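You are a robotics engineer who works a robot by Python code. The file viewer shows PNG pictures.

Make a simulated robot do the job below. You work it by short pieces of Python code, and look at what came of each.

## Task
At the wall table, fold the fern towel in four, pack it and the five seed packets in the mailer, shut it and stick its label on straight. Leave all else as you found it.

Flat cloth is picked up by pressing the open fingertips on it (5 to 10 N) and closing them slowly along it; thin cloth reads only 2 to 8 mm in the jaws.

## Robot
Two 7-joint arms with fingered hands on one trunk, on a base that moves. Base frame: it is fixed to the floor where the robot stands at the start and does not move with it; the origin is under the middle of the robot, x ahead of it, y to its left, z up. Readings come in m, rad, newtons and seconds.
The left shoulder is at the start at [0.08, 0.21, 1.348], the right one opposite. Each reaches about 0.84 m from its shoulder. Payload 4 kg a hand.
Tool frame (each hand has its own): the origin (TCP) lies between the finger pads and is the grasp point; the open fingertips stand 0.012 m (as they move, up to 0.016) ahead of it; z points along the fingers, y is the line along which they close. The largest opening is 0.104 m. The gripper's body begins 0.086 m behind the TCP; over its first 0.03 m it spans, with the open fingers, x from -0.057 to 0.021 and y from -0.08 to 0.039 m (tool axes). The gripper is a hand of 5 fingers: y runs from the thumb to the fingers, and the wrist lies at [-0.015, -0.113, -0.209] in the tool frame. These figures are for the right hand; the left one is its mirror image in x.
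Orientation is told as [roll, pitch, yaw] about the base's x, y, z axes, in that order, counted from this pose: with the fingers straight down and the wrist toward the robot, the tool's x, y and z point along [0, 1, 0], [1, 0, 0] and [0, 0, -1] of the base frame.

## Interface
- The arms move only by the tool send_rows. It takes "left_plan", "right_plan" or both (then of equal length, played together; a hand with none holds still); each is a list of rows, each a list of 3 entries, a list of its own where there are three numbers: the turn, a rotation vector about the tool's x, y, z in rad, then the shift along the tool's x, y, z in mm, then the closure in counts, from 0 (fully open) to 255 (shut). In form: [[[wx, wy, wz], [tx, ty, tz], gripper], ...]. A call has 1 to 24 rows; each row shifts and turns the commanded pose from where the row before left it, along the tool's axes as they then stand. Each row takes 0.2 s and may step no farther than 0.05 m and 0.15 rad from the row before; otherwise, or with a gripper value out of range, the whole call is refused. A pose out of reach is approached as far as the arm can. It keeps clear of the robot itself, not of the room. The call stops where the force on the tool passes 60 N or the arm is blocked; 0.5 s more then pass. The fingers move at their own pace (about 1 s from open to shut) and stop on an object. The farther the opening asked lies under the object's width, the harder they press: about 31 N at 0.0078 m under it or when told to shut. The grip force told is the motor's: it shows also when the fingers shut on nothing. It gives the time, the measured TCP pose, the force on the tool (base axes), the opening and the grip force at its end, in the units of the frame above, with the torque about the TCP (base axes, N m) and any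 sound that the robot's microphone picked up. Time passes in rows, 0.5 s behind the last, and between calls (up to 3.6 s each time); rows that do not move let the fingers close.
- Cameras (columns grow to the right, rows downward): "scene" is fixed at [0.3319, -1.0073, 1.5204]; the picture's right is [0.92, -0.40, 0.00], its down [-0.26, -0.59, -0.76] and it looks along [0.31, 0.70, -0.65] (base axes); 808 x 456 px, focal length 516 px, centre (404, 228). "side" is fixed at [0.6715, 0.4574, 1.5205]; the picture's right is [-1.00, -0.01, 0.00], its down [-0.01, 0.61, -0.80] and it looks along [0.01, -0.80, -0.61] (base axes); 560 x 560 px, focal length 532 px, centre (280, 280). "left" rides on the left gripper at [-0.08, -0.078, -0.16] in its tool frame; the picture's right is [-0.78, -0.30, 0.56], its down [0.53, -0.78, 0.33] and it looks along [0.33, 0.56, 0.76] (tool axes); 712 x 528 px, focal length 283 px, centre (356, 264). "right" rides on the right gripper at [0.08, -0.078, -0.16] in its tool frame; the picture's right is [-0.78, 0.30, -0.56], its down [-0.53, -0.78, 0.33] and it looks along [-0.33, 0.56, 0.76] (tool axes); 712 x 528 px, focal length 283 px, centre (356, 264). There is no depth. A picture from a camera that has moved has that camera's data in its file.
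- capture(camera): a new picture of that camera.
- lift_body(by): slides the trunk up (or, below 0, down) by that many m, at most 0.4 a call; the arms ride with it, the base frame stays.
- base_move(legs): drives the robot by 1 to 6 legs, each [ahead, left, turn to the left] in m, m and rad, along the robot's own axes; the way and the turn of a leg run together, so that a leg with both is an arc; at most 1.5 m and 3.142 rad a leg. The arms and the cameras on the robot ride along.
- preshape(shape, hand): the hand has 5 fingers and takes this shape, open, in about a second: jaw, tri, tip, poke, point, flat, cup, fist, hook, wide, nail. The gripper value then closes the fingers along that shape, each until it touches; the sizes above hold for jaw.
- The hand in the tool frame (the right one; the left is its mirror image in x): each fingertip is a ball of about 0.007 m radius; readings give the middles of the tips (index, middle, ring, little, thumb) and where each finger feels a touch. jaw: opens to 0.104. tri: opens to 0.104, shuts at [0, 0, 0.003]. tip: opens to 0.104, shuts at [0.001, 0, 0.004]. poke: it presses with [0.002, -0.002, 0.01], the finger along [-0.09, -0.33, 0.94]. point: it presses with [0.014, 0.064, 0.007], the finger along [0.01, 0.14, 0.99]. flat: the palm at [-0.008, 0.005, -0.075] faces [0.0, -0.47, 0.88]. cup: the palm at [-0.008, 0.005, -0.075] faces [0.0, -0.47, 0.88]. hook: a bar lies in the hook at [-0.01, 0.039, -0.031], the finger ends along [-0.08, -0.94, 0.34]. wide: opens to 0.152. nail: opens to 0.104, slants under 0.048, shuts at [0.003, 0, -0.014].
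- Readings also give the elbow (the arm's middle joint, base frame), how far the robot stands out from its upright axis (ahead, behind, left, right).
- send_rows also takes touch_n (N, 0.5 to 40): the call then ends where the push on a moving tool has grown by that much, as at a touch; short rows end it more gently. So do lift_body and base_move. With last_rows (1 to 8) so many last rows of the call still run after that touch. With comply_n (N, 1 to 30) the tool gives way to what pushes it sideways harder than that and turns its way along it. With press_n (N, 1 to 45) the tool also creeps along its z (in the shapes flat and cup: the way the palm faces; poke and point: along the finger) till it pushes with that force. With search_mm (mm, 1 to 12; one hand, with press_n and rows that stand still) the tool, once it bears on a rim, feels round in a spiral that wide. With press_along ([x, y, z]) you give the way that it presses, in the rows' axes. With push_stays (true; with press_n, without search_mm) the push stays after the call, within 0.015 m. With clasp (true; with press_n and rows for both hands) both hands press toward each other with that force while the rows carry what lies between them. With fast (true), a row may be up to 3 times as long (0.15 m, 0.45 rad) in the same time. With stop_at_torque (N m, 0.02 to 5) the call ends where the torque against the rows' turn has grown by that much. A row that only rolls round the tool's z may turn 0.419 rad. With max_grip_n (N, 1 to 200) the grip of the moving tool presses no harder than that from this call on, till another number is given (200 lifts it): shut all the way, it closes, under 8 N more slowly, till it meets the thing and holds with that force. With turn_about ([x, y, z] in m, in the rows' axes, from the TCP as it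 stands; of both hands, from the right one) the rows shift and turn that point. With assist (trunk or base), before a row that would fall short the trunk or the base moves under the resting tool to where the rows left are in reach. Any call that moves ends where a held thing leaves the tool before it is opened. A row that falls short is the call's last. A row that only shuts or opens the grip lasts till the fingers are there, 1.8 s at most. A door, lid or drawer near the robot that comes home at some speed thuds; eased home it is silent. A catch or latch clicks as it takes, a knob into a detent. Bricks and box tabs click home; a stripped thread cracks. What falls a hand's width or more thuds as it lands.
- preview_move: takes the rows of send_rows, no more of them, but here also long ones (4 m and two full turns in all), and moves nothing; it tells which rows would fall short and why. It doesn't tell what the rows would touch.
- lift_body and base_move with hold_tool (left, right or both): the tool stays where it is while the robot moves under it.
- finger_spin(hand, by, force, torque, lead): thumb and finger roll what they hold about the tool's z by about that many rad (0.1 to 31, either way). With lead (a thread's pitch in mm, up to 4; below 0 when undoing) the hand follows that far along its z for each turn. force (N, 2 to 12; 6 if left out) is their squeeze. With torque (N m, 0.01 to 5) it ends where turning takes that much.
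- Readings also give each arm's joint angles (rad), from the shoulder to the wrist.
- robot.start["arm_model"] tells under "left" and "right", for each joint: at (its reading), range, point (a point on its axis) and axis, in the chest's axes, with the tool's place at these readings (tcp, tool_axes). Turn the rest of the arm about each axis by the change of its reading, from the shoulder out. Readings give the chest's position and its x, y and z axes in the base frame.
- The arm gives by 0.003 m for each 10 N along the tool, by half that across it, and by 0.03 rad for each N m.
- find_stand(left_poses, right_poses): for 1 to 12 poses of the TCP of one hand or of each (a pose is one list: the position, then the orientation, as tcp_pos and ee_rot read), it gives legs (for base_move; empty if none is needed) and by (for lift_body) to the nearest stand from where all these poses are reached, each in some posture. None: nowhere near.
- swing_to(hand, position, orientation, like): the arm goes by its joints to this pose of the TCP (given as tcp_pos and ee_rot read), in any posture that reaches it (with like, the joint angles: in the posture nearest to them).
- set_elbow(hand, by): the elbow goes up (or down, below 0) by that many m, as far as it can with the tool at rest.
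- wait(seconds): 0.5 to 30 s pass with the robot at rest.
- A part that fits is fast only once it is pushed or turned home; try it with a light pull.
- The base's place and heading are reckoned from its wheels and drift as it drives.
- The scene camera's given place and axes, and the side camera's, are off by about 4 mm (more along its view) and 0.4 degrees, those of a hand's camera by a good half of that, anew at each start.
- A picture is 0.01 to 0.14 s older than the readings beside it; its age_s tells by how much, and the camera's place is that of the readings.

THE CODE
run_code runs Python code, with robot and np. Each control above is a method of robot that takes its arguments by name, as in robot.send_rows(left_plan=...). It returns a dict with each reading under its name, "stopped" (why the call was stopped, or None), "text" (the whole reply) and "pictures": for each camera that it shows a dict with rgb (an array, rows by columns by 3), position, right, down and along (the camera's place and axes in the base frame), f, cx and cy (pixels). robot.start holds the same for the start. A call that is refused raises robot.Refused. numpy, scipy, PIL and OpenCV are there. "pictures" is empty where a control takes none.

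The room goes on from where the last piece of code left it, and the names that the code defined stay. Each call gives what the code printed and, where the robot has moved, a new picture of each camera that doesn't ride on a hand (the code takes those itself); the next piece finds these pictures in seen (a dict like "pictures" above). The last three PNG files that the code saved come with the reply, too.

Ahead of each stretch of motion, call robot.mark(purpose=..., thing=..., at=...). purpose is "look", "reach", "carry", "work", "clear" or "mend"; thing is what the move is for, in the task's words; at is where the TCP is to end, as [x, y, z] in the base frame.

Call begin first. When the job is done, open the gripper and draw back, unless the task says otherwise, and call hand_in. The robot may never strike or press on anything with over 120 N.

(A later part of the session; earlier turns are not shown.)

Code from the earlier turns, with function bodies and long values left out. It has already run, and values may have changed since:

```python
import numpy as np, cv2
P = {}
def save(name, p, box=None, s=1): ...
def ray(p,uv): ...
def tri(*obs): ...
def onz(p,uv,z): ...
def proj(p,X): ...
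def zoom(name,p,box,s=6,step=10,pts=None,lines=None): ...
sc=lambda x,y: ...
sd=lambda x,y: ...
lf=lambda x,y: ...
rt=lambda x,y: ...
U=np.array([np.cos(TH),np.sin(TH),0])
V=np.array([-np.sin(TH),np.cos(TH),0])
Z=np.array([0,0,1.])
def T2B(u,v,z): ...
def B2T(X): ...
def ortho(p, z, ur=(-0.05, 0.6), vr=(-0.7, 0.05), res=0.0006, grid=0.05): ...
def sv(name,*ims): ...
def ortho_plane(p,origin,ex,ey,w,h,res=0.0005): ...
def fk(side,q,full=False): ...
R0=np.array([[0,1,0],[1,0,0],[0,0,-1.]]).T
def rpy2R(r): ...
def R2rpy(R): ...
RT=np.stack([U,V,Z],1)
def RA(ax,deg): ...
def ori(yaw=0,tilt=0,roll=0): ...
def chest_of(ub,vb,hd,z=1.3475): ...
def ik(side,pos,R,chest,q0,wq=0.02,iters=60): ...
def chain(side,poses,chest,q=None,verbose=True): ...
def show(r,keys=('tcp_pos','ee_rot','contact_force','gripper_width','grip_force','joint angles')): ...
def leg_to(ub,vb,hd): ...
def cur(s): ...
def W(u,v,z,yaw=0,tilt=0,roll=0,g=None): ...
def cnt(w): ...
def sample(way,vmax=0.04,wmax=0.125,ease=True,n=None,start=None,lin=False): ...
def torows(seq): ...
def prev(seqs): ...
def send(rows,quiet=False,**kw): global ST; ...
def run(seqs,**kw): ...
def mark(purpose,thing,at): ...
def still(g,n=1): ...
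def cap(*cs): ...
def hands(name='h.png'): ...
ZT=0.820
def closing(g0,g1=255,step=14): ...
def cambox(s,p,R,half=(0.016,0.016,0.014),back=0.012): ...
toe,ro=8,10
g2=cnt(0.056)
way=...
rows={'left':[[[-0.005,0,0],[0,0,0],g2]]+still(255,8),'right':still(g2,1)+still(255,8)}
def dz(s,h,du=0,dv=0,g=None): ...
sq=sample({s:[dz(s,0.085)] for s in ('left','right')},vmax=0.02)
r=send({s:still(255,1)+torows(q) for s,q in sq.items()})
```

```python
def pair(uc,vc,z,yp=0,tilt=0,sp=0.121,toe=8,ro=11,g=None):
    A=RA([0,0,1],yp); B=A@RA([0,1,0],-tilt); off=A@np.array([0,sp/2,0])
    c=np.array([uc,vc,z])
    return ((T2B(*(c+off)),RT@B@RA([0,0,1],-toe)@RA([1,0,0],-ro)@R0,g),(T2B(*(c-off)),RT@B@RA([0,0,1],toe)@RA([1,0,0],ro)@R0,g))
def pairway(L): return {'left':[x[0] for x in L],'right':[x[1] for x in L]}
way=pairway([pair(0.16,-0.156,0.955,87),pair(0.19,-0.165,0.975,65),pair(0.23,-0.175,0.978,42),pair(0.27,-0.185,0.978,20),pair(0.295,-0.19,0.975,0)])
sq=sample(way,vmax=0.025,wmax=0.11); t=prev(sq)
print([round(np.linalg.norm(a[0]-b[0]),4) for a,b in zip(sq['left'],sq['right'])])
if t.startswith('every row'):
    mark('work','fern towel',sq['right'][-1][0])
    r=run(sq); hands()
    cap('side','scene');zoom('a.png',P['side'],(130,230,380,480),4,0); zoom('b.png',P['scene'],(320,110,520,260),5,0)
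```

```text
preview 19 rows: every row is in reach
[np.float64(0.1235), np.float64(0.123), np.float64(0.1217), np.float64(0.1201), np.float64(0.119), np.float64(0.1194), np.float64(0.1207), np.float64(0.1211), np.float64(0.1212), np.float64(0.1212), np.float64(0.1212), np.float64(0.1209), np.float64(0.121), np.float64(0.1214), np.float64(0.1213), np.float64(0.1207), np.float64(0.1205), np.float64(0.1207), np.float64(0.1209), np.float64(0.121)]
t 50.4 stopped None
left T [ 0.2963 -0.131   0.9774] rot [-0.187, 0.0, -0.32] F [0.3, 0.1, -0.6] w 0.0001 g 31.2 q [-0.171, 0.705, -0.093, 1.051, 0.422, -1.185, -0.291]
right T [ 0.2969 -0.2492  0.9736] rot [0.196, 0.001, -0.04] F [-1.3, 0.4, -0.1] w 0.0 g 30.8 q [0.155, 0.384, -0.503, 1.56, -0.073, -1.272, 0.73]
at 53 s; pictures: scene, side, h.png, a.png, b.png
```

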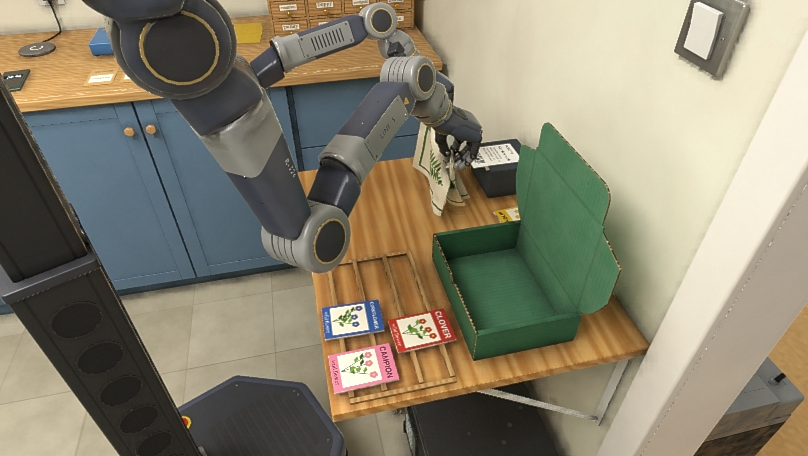

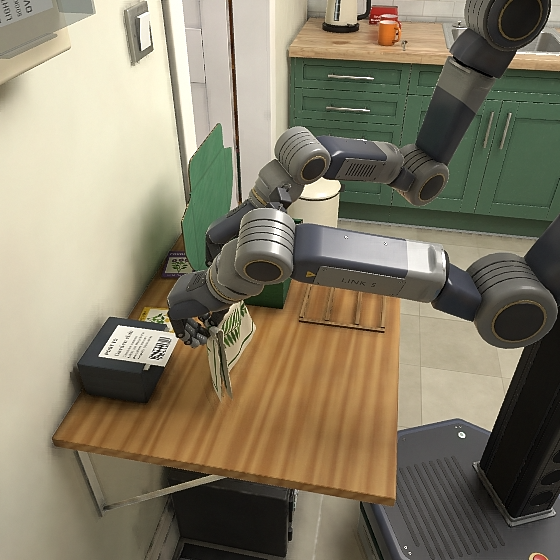

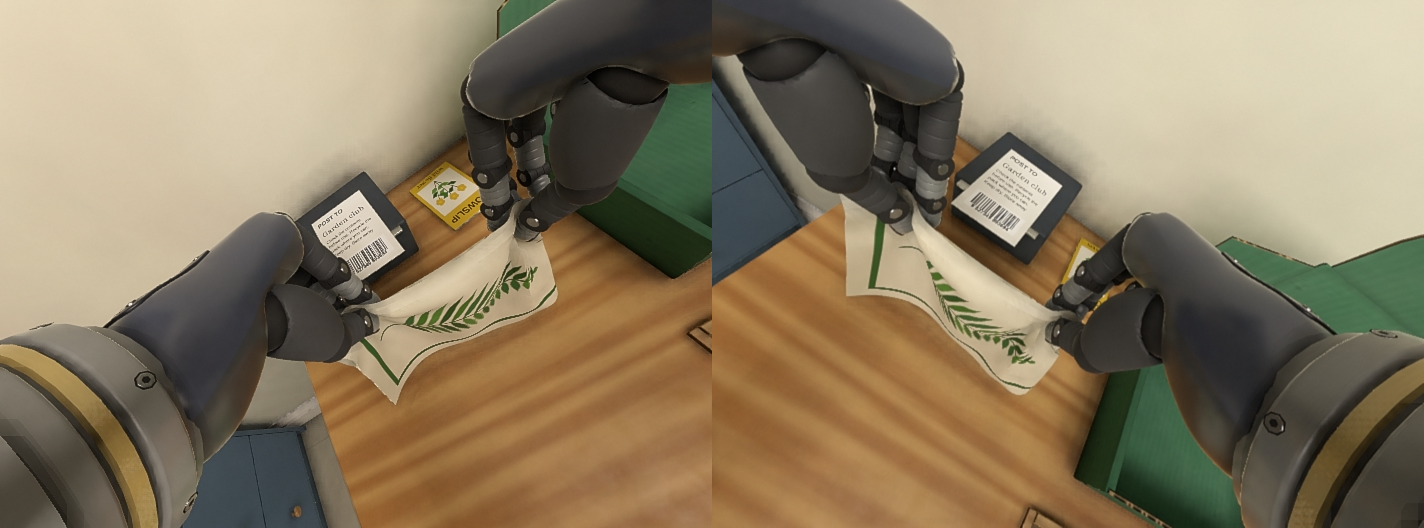

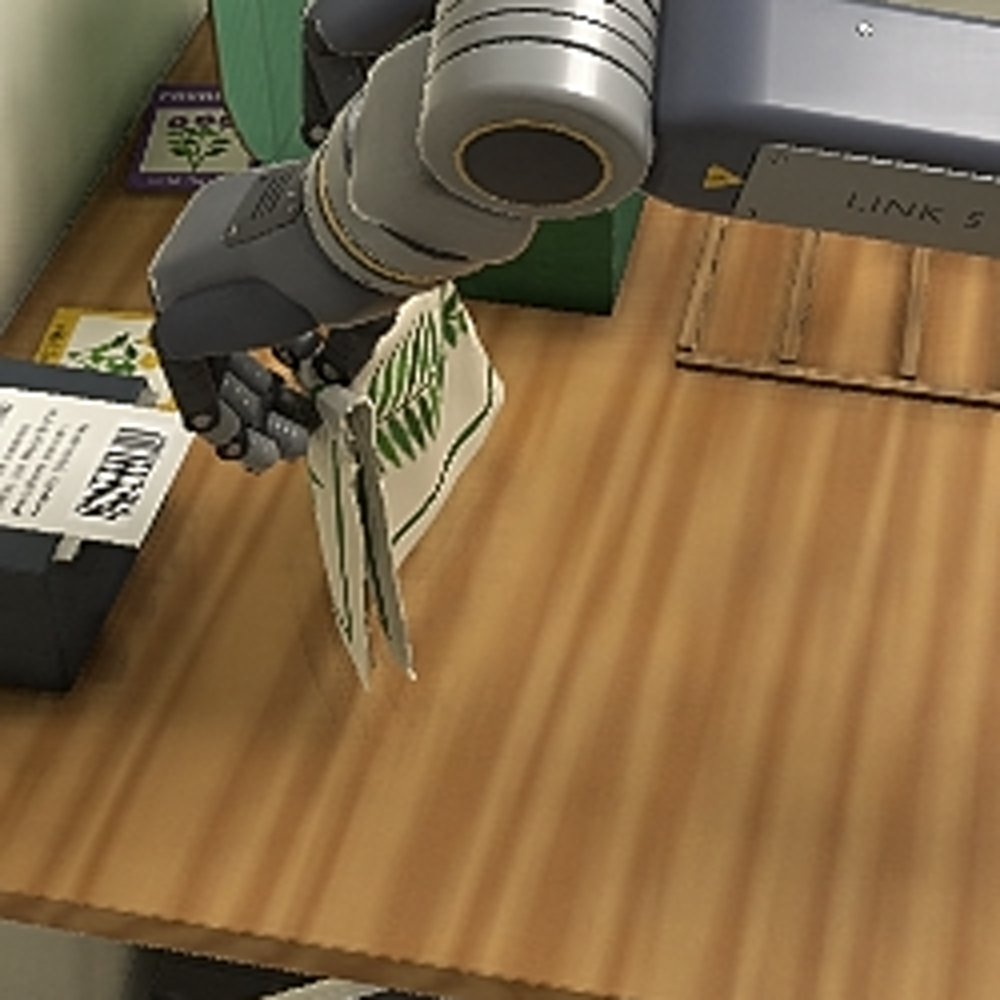

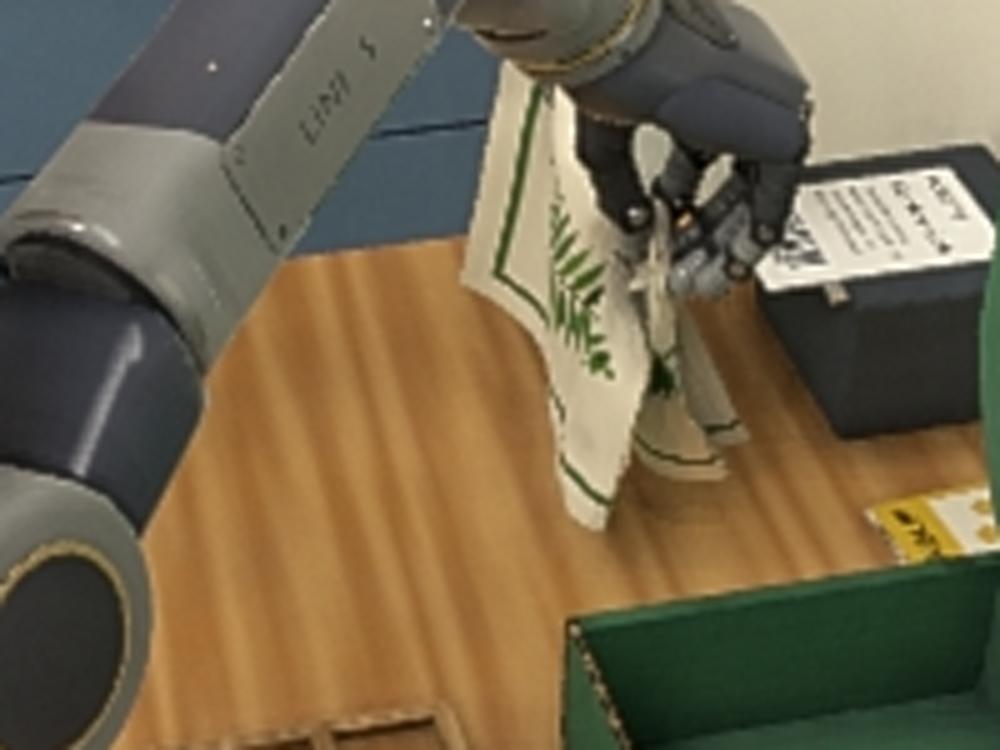

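```python
for nm,o in {'nearR':[(P['scene'],(439.4,215.6)),(P['side'],(255.8,327.5))],'nearL':[(P['scene'],(412.6,166.6)),(P['side'],(233,399.5))]}.items():
    X,e=tri(*o); print(nm,B2T(X),e)
way=pairway([pair(0.262,-0.19,0.948,0,27,sp=0.12)])
sq=sample(way,vmax=0.02,wmax=0.1); t=prev(sq)
if t.startswith('every row'):
    mark('work','fern towel',sq['right'][-1][0])
    r=run(sq); hands()
    cap('side','scene');zoom('a.png',P['side'],(130,230,380,480),4,0); zoom('b.png',P['scene'],(320,110,520,260),5,0)
```

```text
nearR [ 0.2685 -0.2787  0.8518] [3.5, 3.5]
nearL [ 0.2597 -0.0984  0.8592] [0.0, 0.0]
preview 7 rows: every row is in reach
t 59.0 stopped None
left T [ 0.2619 -0.1297  0.9476] rot [-0.13, -0.467, -0.333] F [-0.6, -0.7, 0.6] w 0.0001 g 31.0 q [-0.108, 0.271, -0.051, 1.326, 0.808, -0.703, -0.787]
right T [ 0.2608 -0.2514  0.9474] rot [0.119, -0.469, -0.02] F [-0.1, 0.6, 0.4] w 0.0 g 31.3 q [0.11, -0.003, -0.595, 1.614, -0.871, -0.798, 1.127]
at 61 s; pictures: scene, side, h.png, a.png, b.png
```

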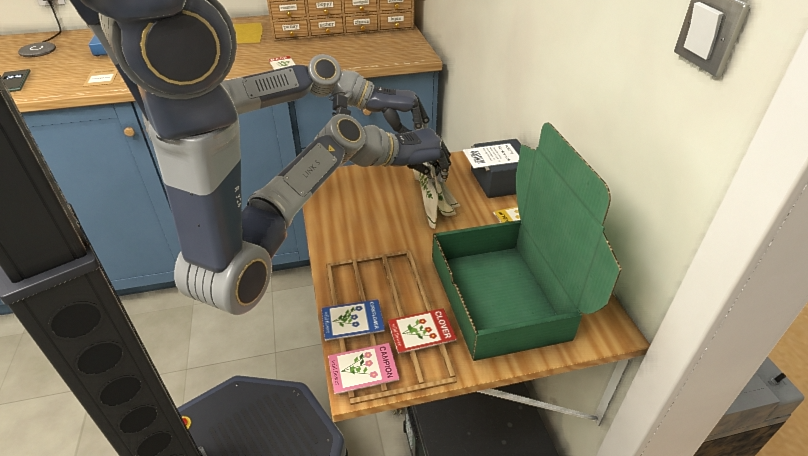

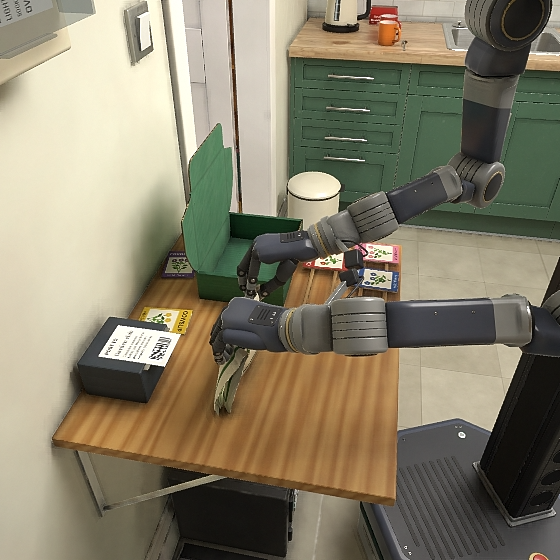

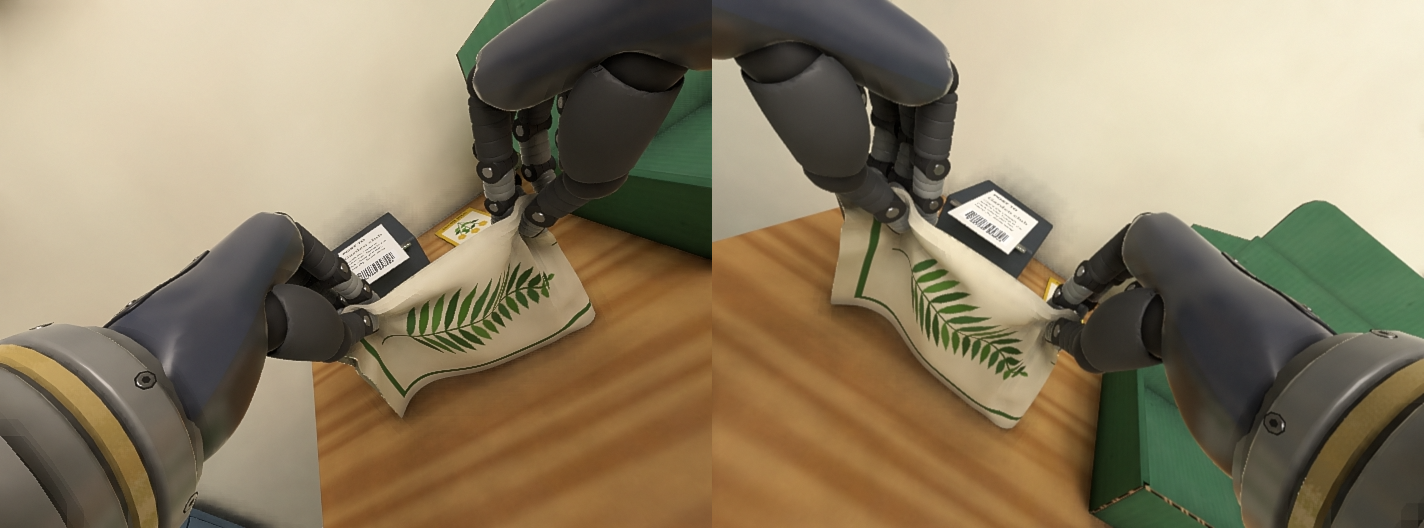

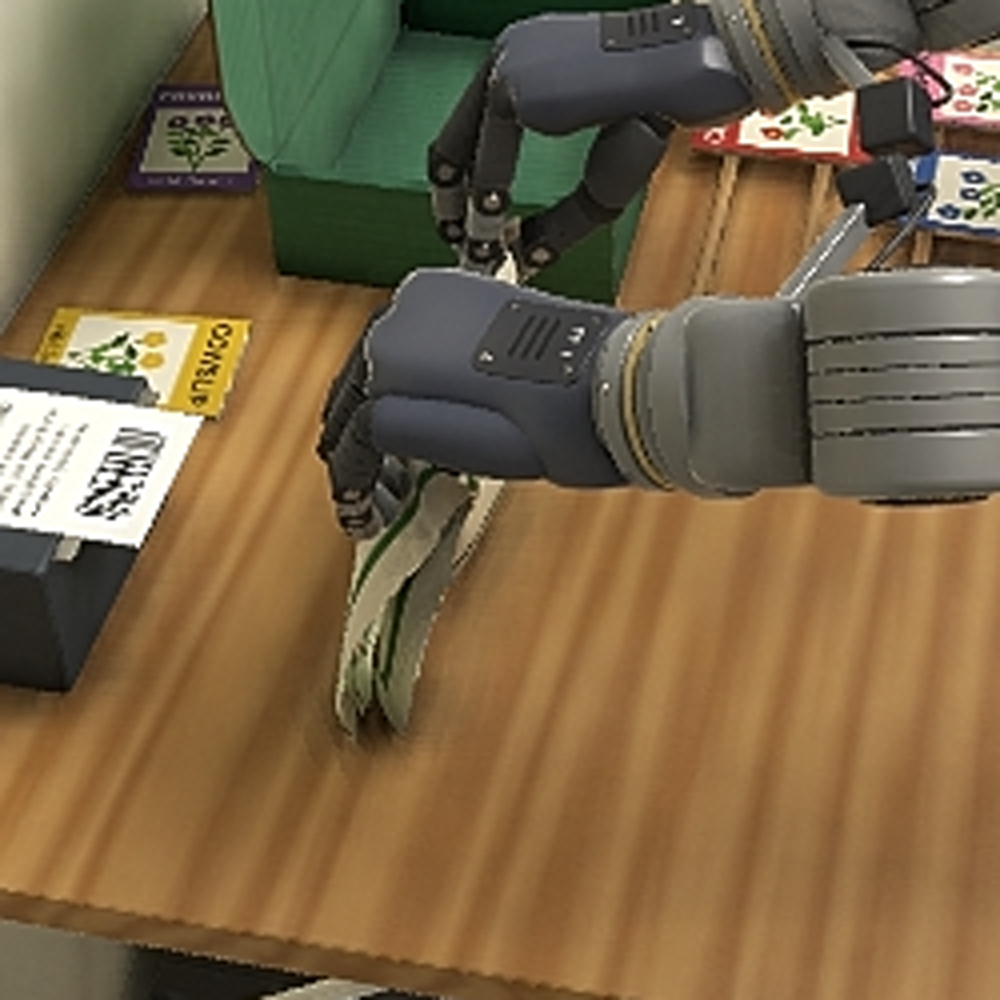

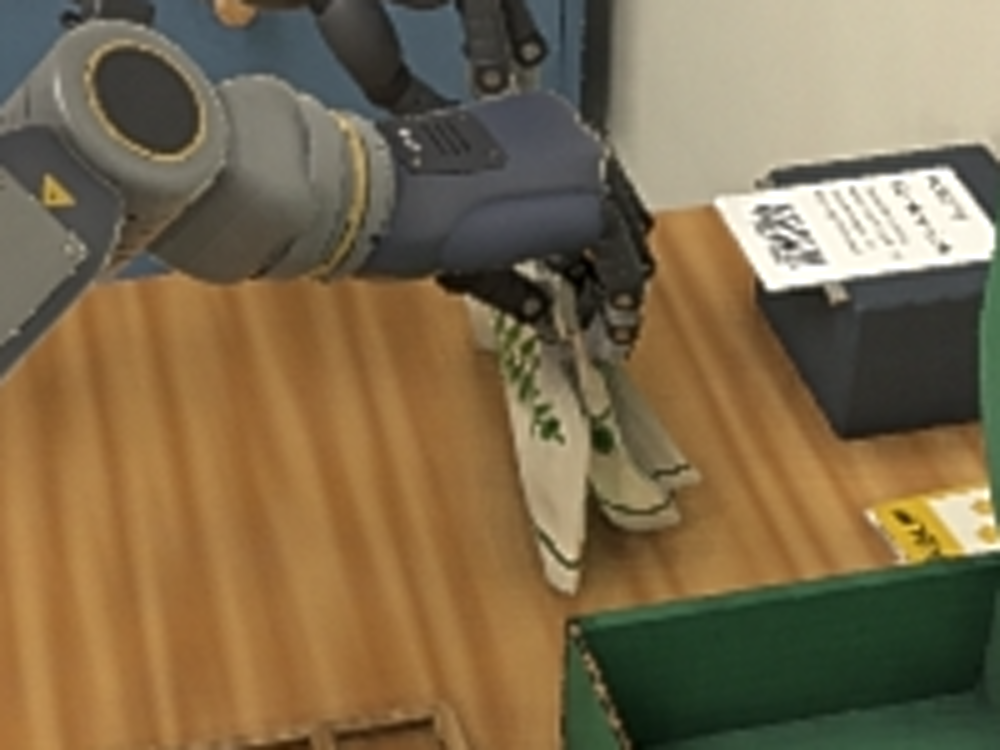

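```python
way=pairway([pair(0.225,-0.19,0.942,0,27,sp=0.121),pair(0.185,-0.19,0.915,0,27,sp=0.121),pair(0.15,-0.19,0.875,0,24,sp=0.121),pair(0.122,-0.19,0.844,0,22,sp=0.121)])
sq=sample(way,vmax=0.016,wmax=0.1); t=prev(sq)
if t.startswith('every row'):
    mark('work','fern towel',sq['right'][-1][0])
    r=run(sq); hands()
    cap('side','scene');zoom('a.png',P['side'],(190,260,420,480),4.5,0); zoom('b.png',P['scene'],(300,130,500,280),5,0)
```

```text
preview 14 rows: every row is in reach
t 65.4 stopped None
left T [ 0.121  -0.1258  0.8435] rot [-0.131, -0.382, -0.341] F [-1.3, -0.5, 0.0] w 0.0001 g 31.1 q [-0.01, -0.11, 0.019, 1.415, 1.056, -0.71, -1.208]
right T [ 0.123  -0.2498  0.8462] rot [0.139, -0.379, -0.041] F [0.7, 2.2, 1.2] w 0.0 g 31.6 q [0.04, -0.237, -0.749, 1.459, -1.272, -0.855, 1.641]
at 68 s; pictures: scene, side, h.png, a.png, b.png
```

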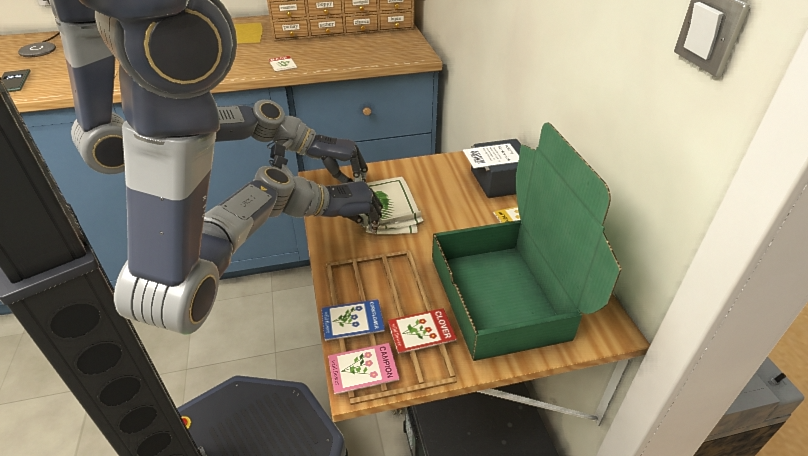

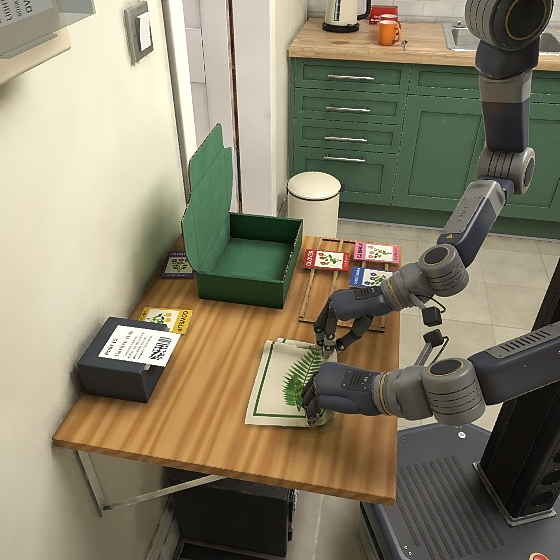

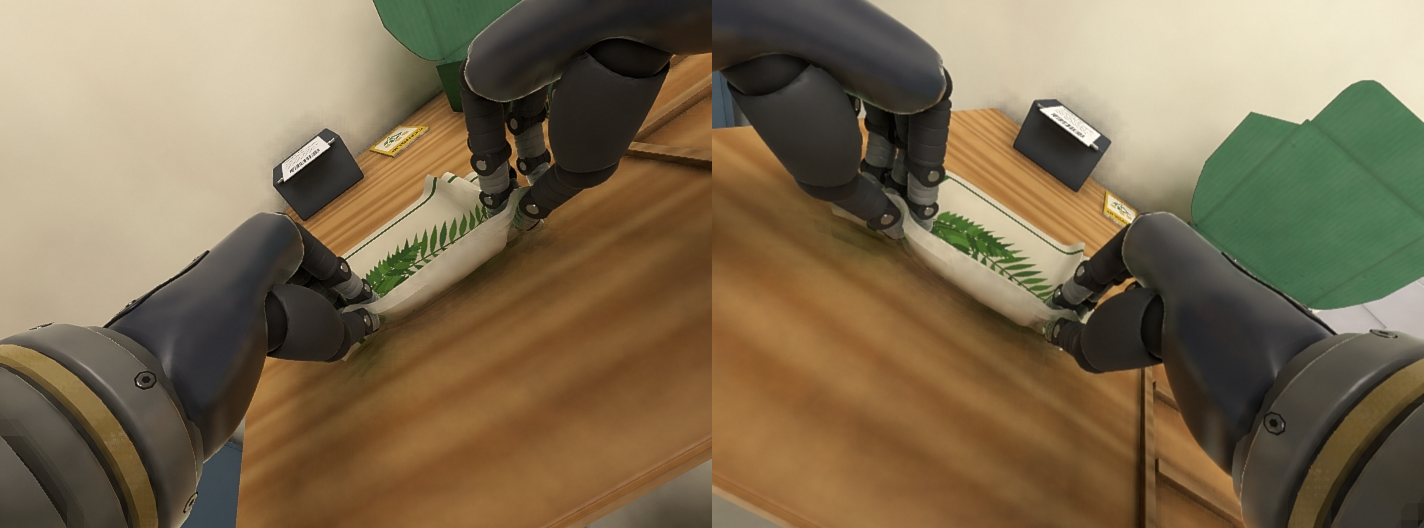

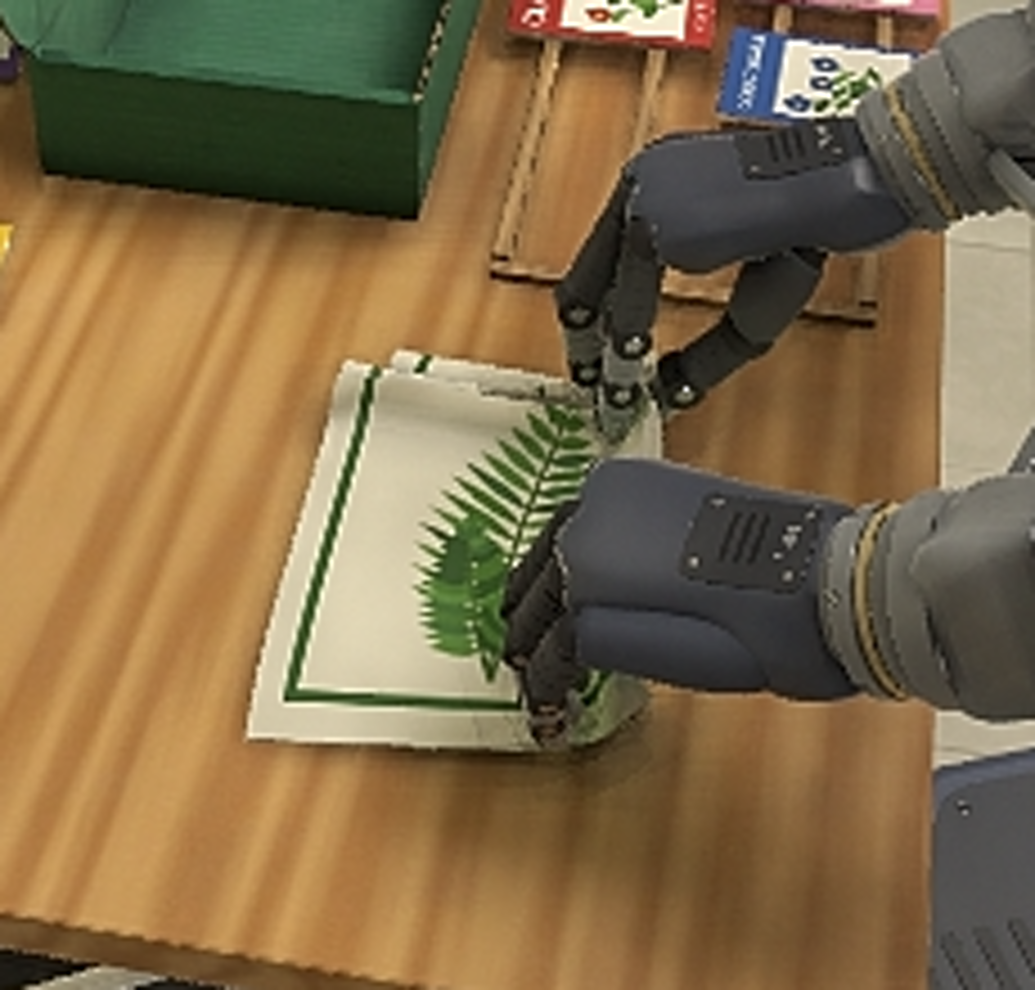

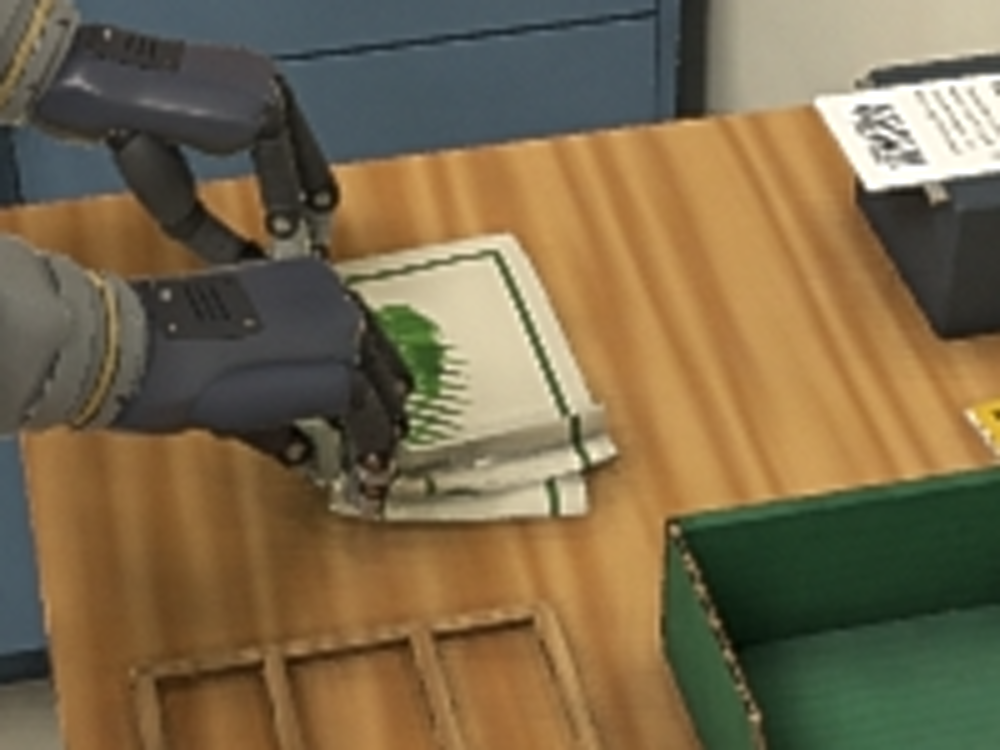

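```python
g1=cnt(0.032)
way=pairway([pair(0.117,-0.19,0.846,0,22,g=g1),pair(0.09,-0.19,0.849,0,18),pair(0.09,-0.19,0.875,0,10),pair(0.11,-0.19,0.895,0,2,g=cnt(0.04))])
sq=sample(way,vmax=0.02); t=prev(sq)
if t.startswith('every row'):
    mark('clear','fern towel',sq['right'][-1][0])
    rows={s:still(g1,2)+[[a,b,min(c,g1)] for a,b,c in torows(q)] for s,q in sq.items()}
    r=send(rows); hands()
    cap('side','scene');zoom('a.png',P['side'],(190,260,420,480),4.5,0)
    sv('b.png',*[ortho(P[c],ZT+0.006,(0.03,0.30),(-0.33,-0.05),0.0005) for c in ('scene','left','right')])
```

```text
preview 8 rows: every row is in reach
t 71.3 stopped None
left T [ 0.1127 -0.1303  0.8944] rot [-0.19, -0.031, -0.316] F [0.2, 1.4, -0.9] w 0.0387 g 0.0 q [-0.047, 0.035, -0.033, 1.623, 0.487, -1.141, -0.51]
right T [ 0.1082 -0.2493  0.8944] rot [0.189, -0.037, -0.039] F [0.6, -0.6, -0.6] w 0.0387 g 0.1 q [0.119, -0.185, -0.74, 1.766, -0.593, -1.086, 1.059]
at 71 s; pictures: scene, side, h.png, a.png, b.png
```

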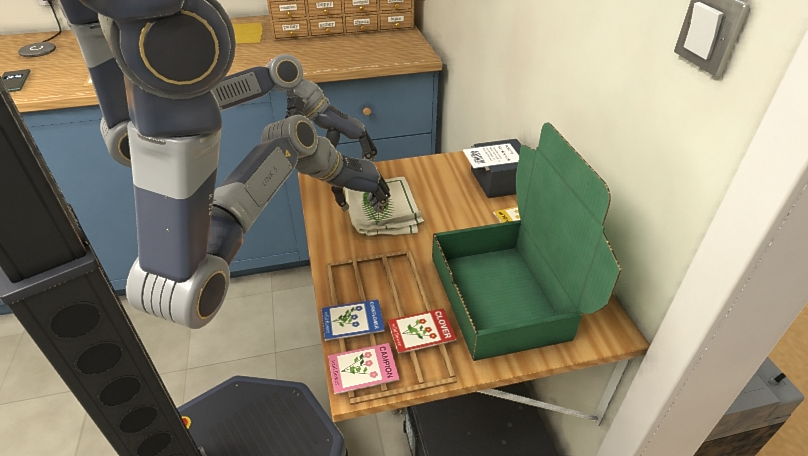

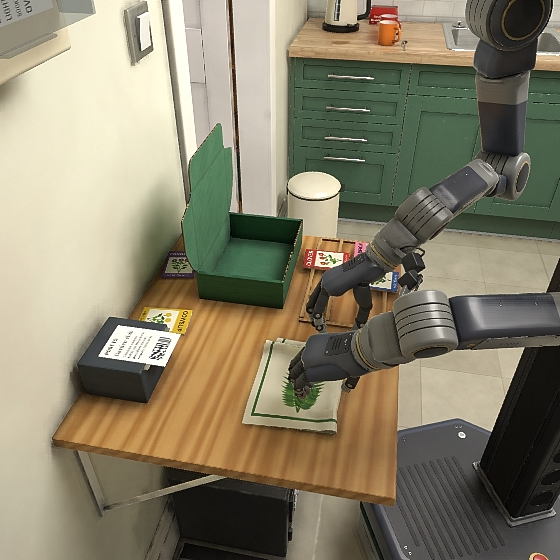

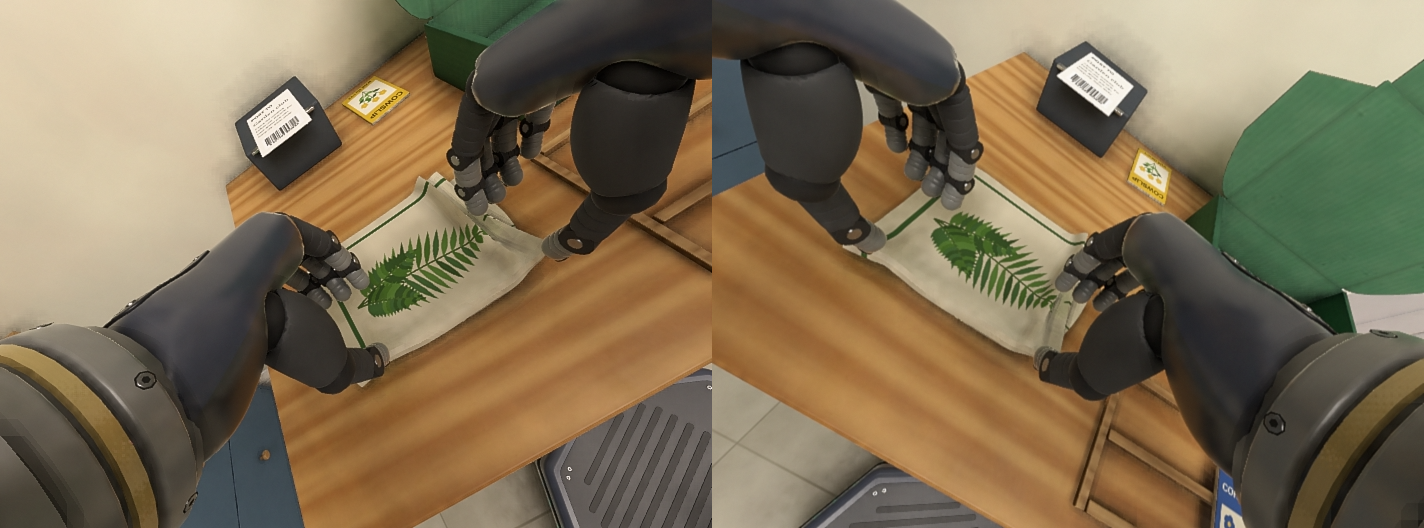

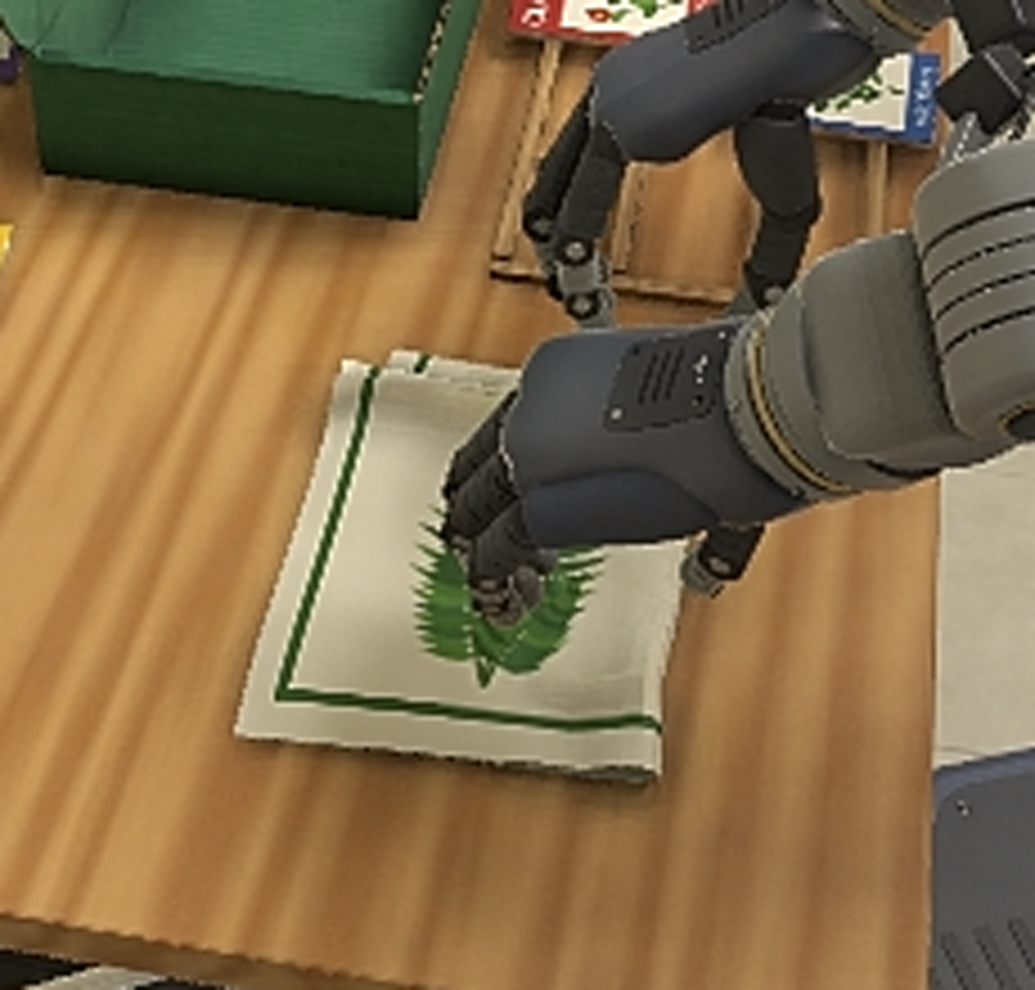

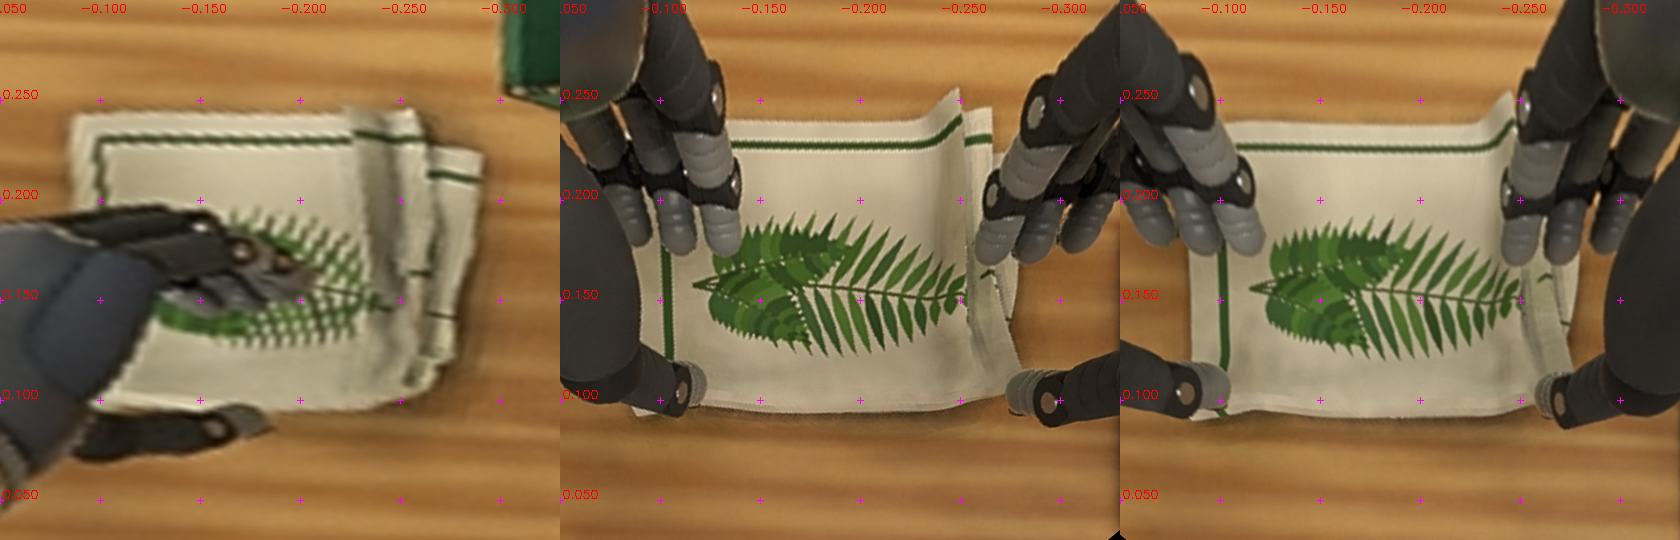

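```python
g3=cnt(0.037)
way=pairway([pair(0.111,-0.182,0.843,0,6.5,sp=0.111,toe=8,ro=13.5,g=g3)])
sq=sample(way,vmax=0.02)
mark('reach','fern towel',T2B(0.111,-0.2375,0.835))
r=run(sq,quiet=True)
r=send({s:still(g3,5) for s in ('left','right')},press_n=8); print(r['left_torque'],r['right_torque'],r['left_fingertips'],r['right_fingertips'])
hands(); cap('side'); zoom('a.png',P['side'],(230,290,440,480),5,0)
```

```text
t 74.9 stopped None
left T [ 0.1109 -0.1302  0.8355] rot [-0.215, -0.107, -0.324] F [-1.6, 1.5, 9.0] w 0.0379 g 0.0 q [-0.023, -0.003, -0.009, 1.424, 0.668, -0.929, -0.752]
right T [ 0.1126 -0.2372  0.8353] rot [0.222, -0.11, -0.043] F [-1.4, -2.5, 7.3] w 0.0359 g 0.0 q [0.113, -0.183, -0.74, 1.529, -0.761, -0.845, 1.288]
[0.11, 0.27, -0.02] [-0.05, 0.21, 0.05] [[-0.006, 0.0252, 0.0042], [0.0104, 0.0266, 0.0039], [0.0267, 0.0255, -0.0003], [0.0426, 0.0286, -0.0121], [0.0003, -0.0266, 0.0031]] [[0.0061, 0.0259, 0.0042], [-0.0112, 0.0259, 0.0037], [-0.0275, 0.0265, 0.0009], [-0.0432, 0.0287, -0.012], [-0.0017, -0.027, 0.0026]]
at 75 s; pictures: scene, side, h.png, a.png
```

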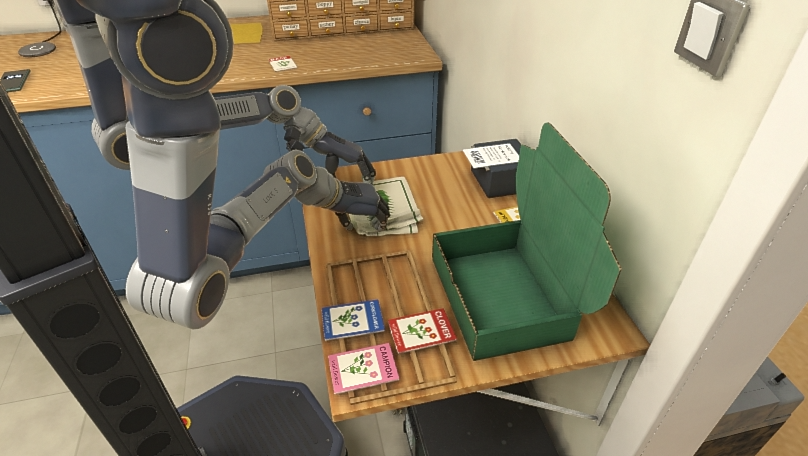

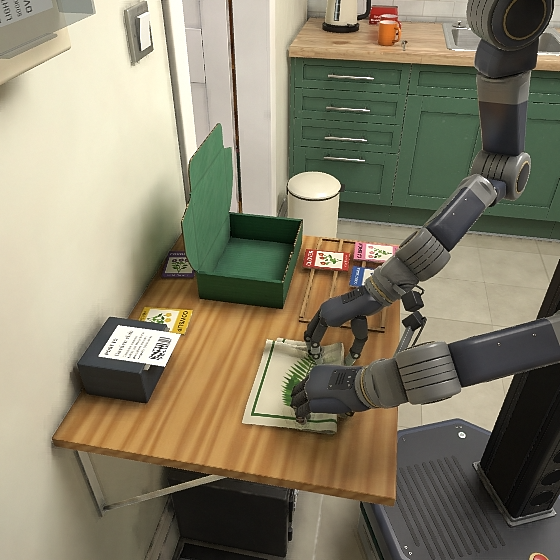

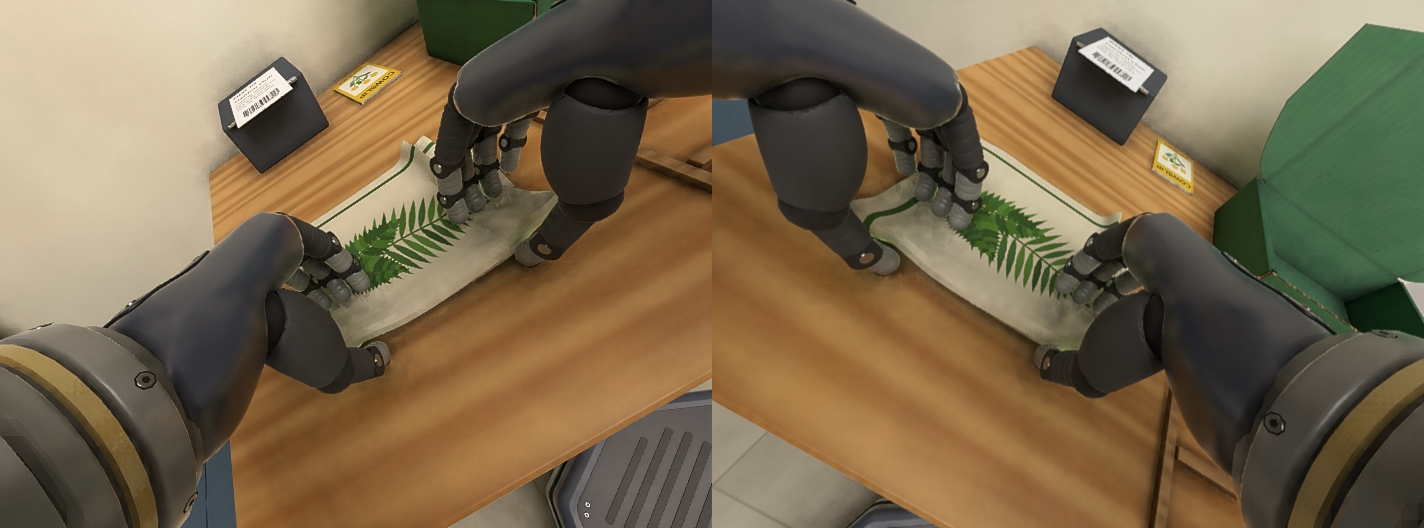

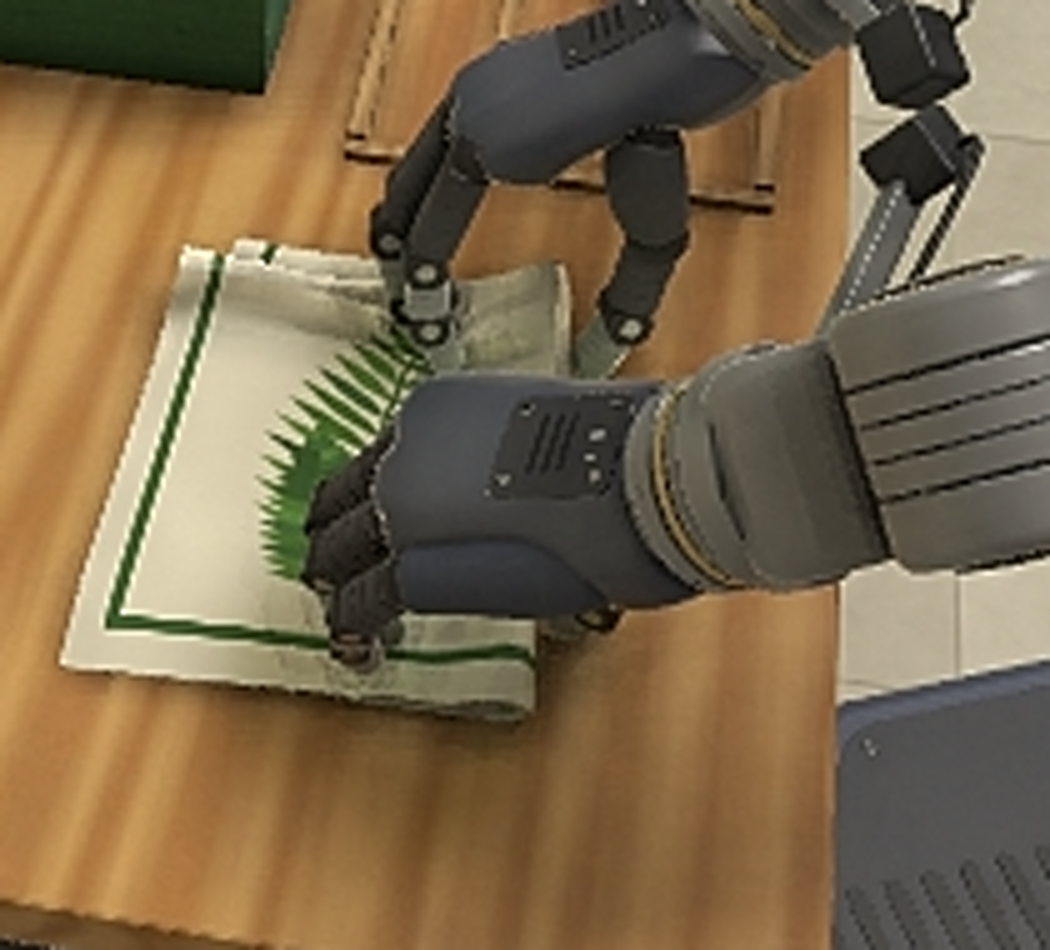

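```python
mark('work','fern towel',cur('right')[0])
r=send({s:[[[0.02,0,0],[0,0,0],g3]]*2+still(g3,2) for s in ('left','right')},press_n=7); print(r['left_torque'],r['right_torque'])
r=send({s:still(255,9) for s in ('left','right')},press_n=7); print(r['left_torque'],r['right_torque'],r['left_fingertips'],r['right_fingertips'])
hands(); cap('side','scene'); zoom('a.png',P['side'],(230,290,440,480),5,0); zoom('b.png',P['scene'],(300,130,460,260),7,0)
```

```text
t 76.2 stopped None
left T [ 0.1103 -0.1286  0.8342] rot [-0.211, -0.076, -0.335] F [-0.6, 0.5, 6.2] w 0.0355 g 0.1 q [-0.028, 0.016, -0.014, 1.417, 0.632, -0.958, -0.723]
right T [ 0.1141 -0.2372  0.8338] rot [0.213, -0.077, -0.034] F [-1.8, -0.2, 6.0] w 0.0363 g 0.0 q [0.115, -0.168, -0.735, 1.534, -0.695, -0.864, 1.236]
[0.04, -0.04, 0.04] [-0.07, -0.02, -0.01]
t 78.5 stopped None
left T [ 0.112  -0.1311  0.8351] rot [-0.213, -0.079, -0.337] F [-1.1, -1.9, 8.4] w 0.0001 g 31.0 q [-0.03, 0.014, -0.017, 1.419, 0.635, -0.956, -0.723]
right T [ 0.1141 -0.2365  0.8344] rot [0.217, -0.078, -0.032] F [0.9, 0.3, 6.8] w 0.0 g 30.9 q [0.115, -0.166, -0.735, 1.534, -0.693, -0.862, 1.236]
[0.02, 0.0, 0.01] [0.01, -0.04, 0.01] [[-0.0062, 0.0067, 0.0045], [0.0104, 0.0061, 0.0022], [0.0271, 0.0027, -0.0017], [0.0413, 0.0028, -0.0124], [0.0015, -0.0066, 0.0027]] [[0.0065, 0.0045, 0.0053], [-0.0126, 0.0068, 0.0034], [-0.0264, -0.0008, -0.0018], [-0.0432, 0.0023, -0.0121], [-0.0012, -0.0081, 0.0035]]
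at 79 s; pictures: scene, side, h.png, a.png, b.png
```

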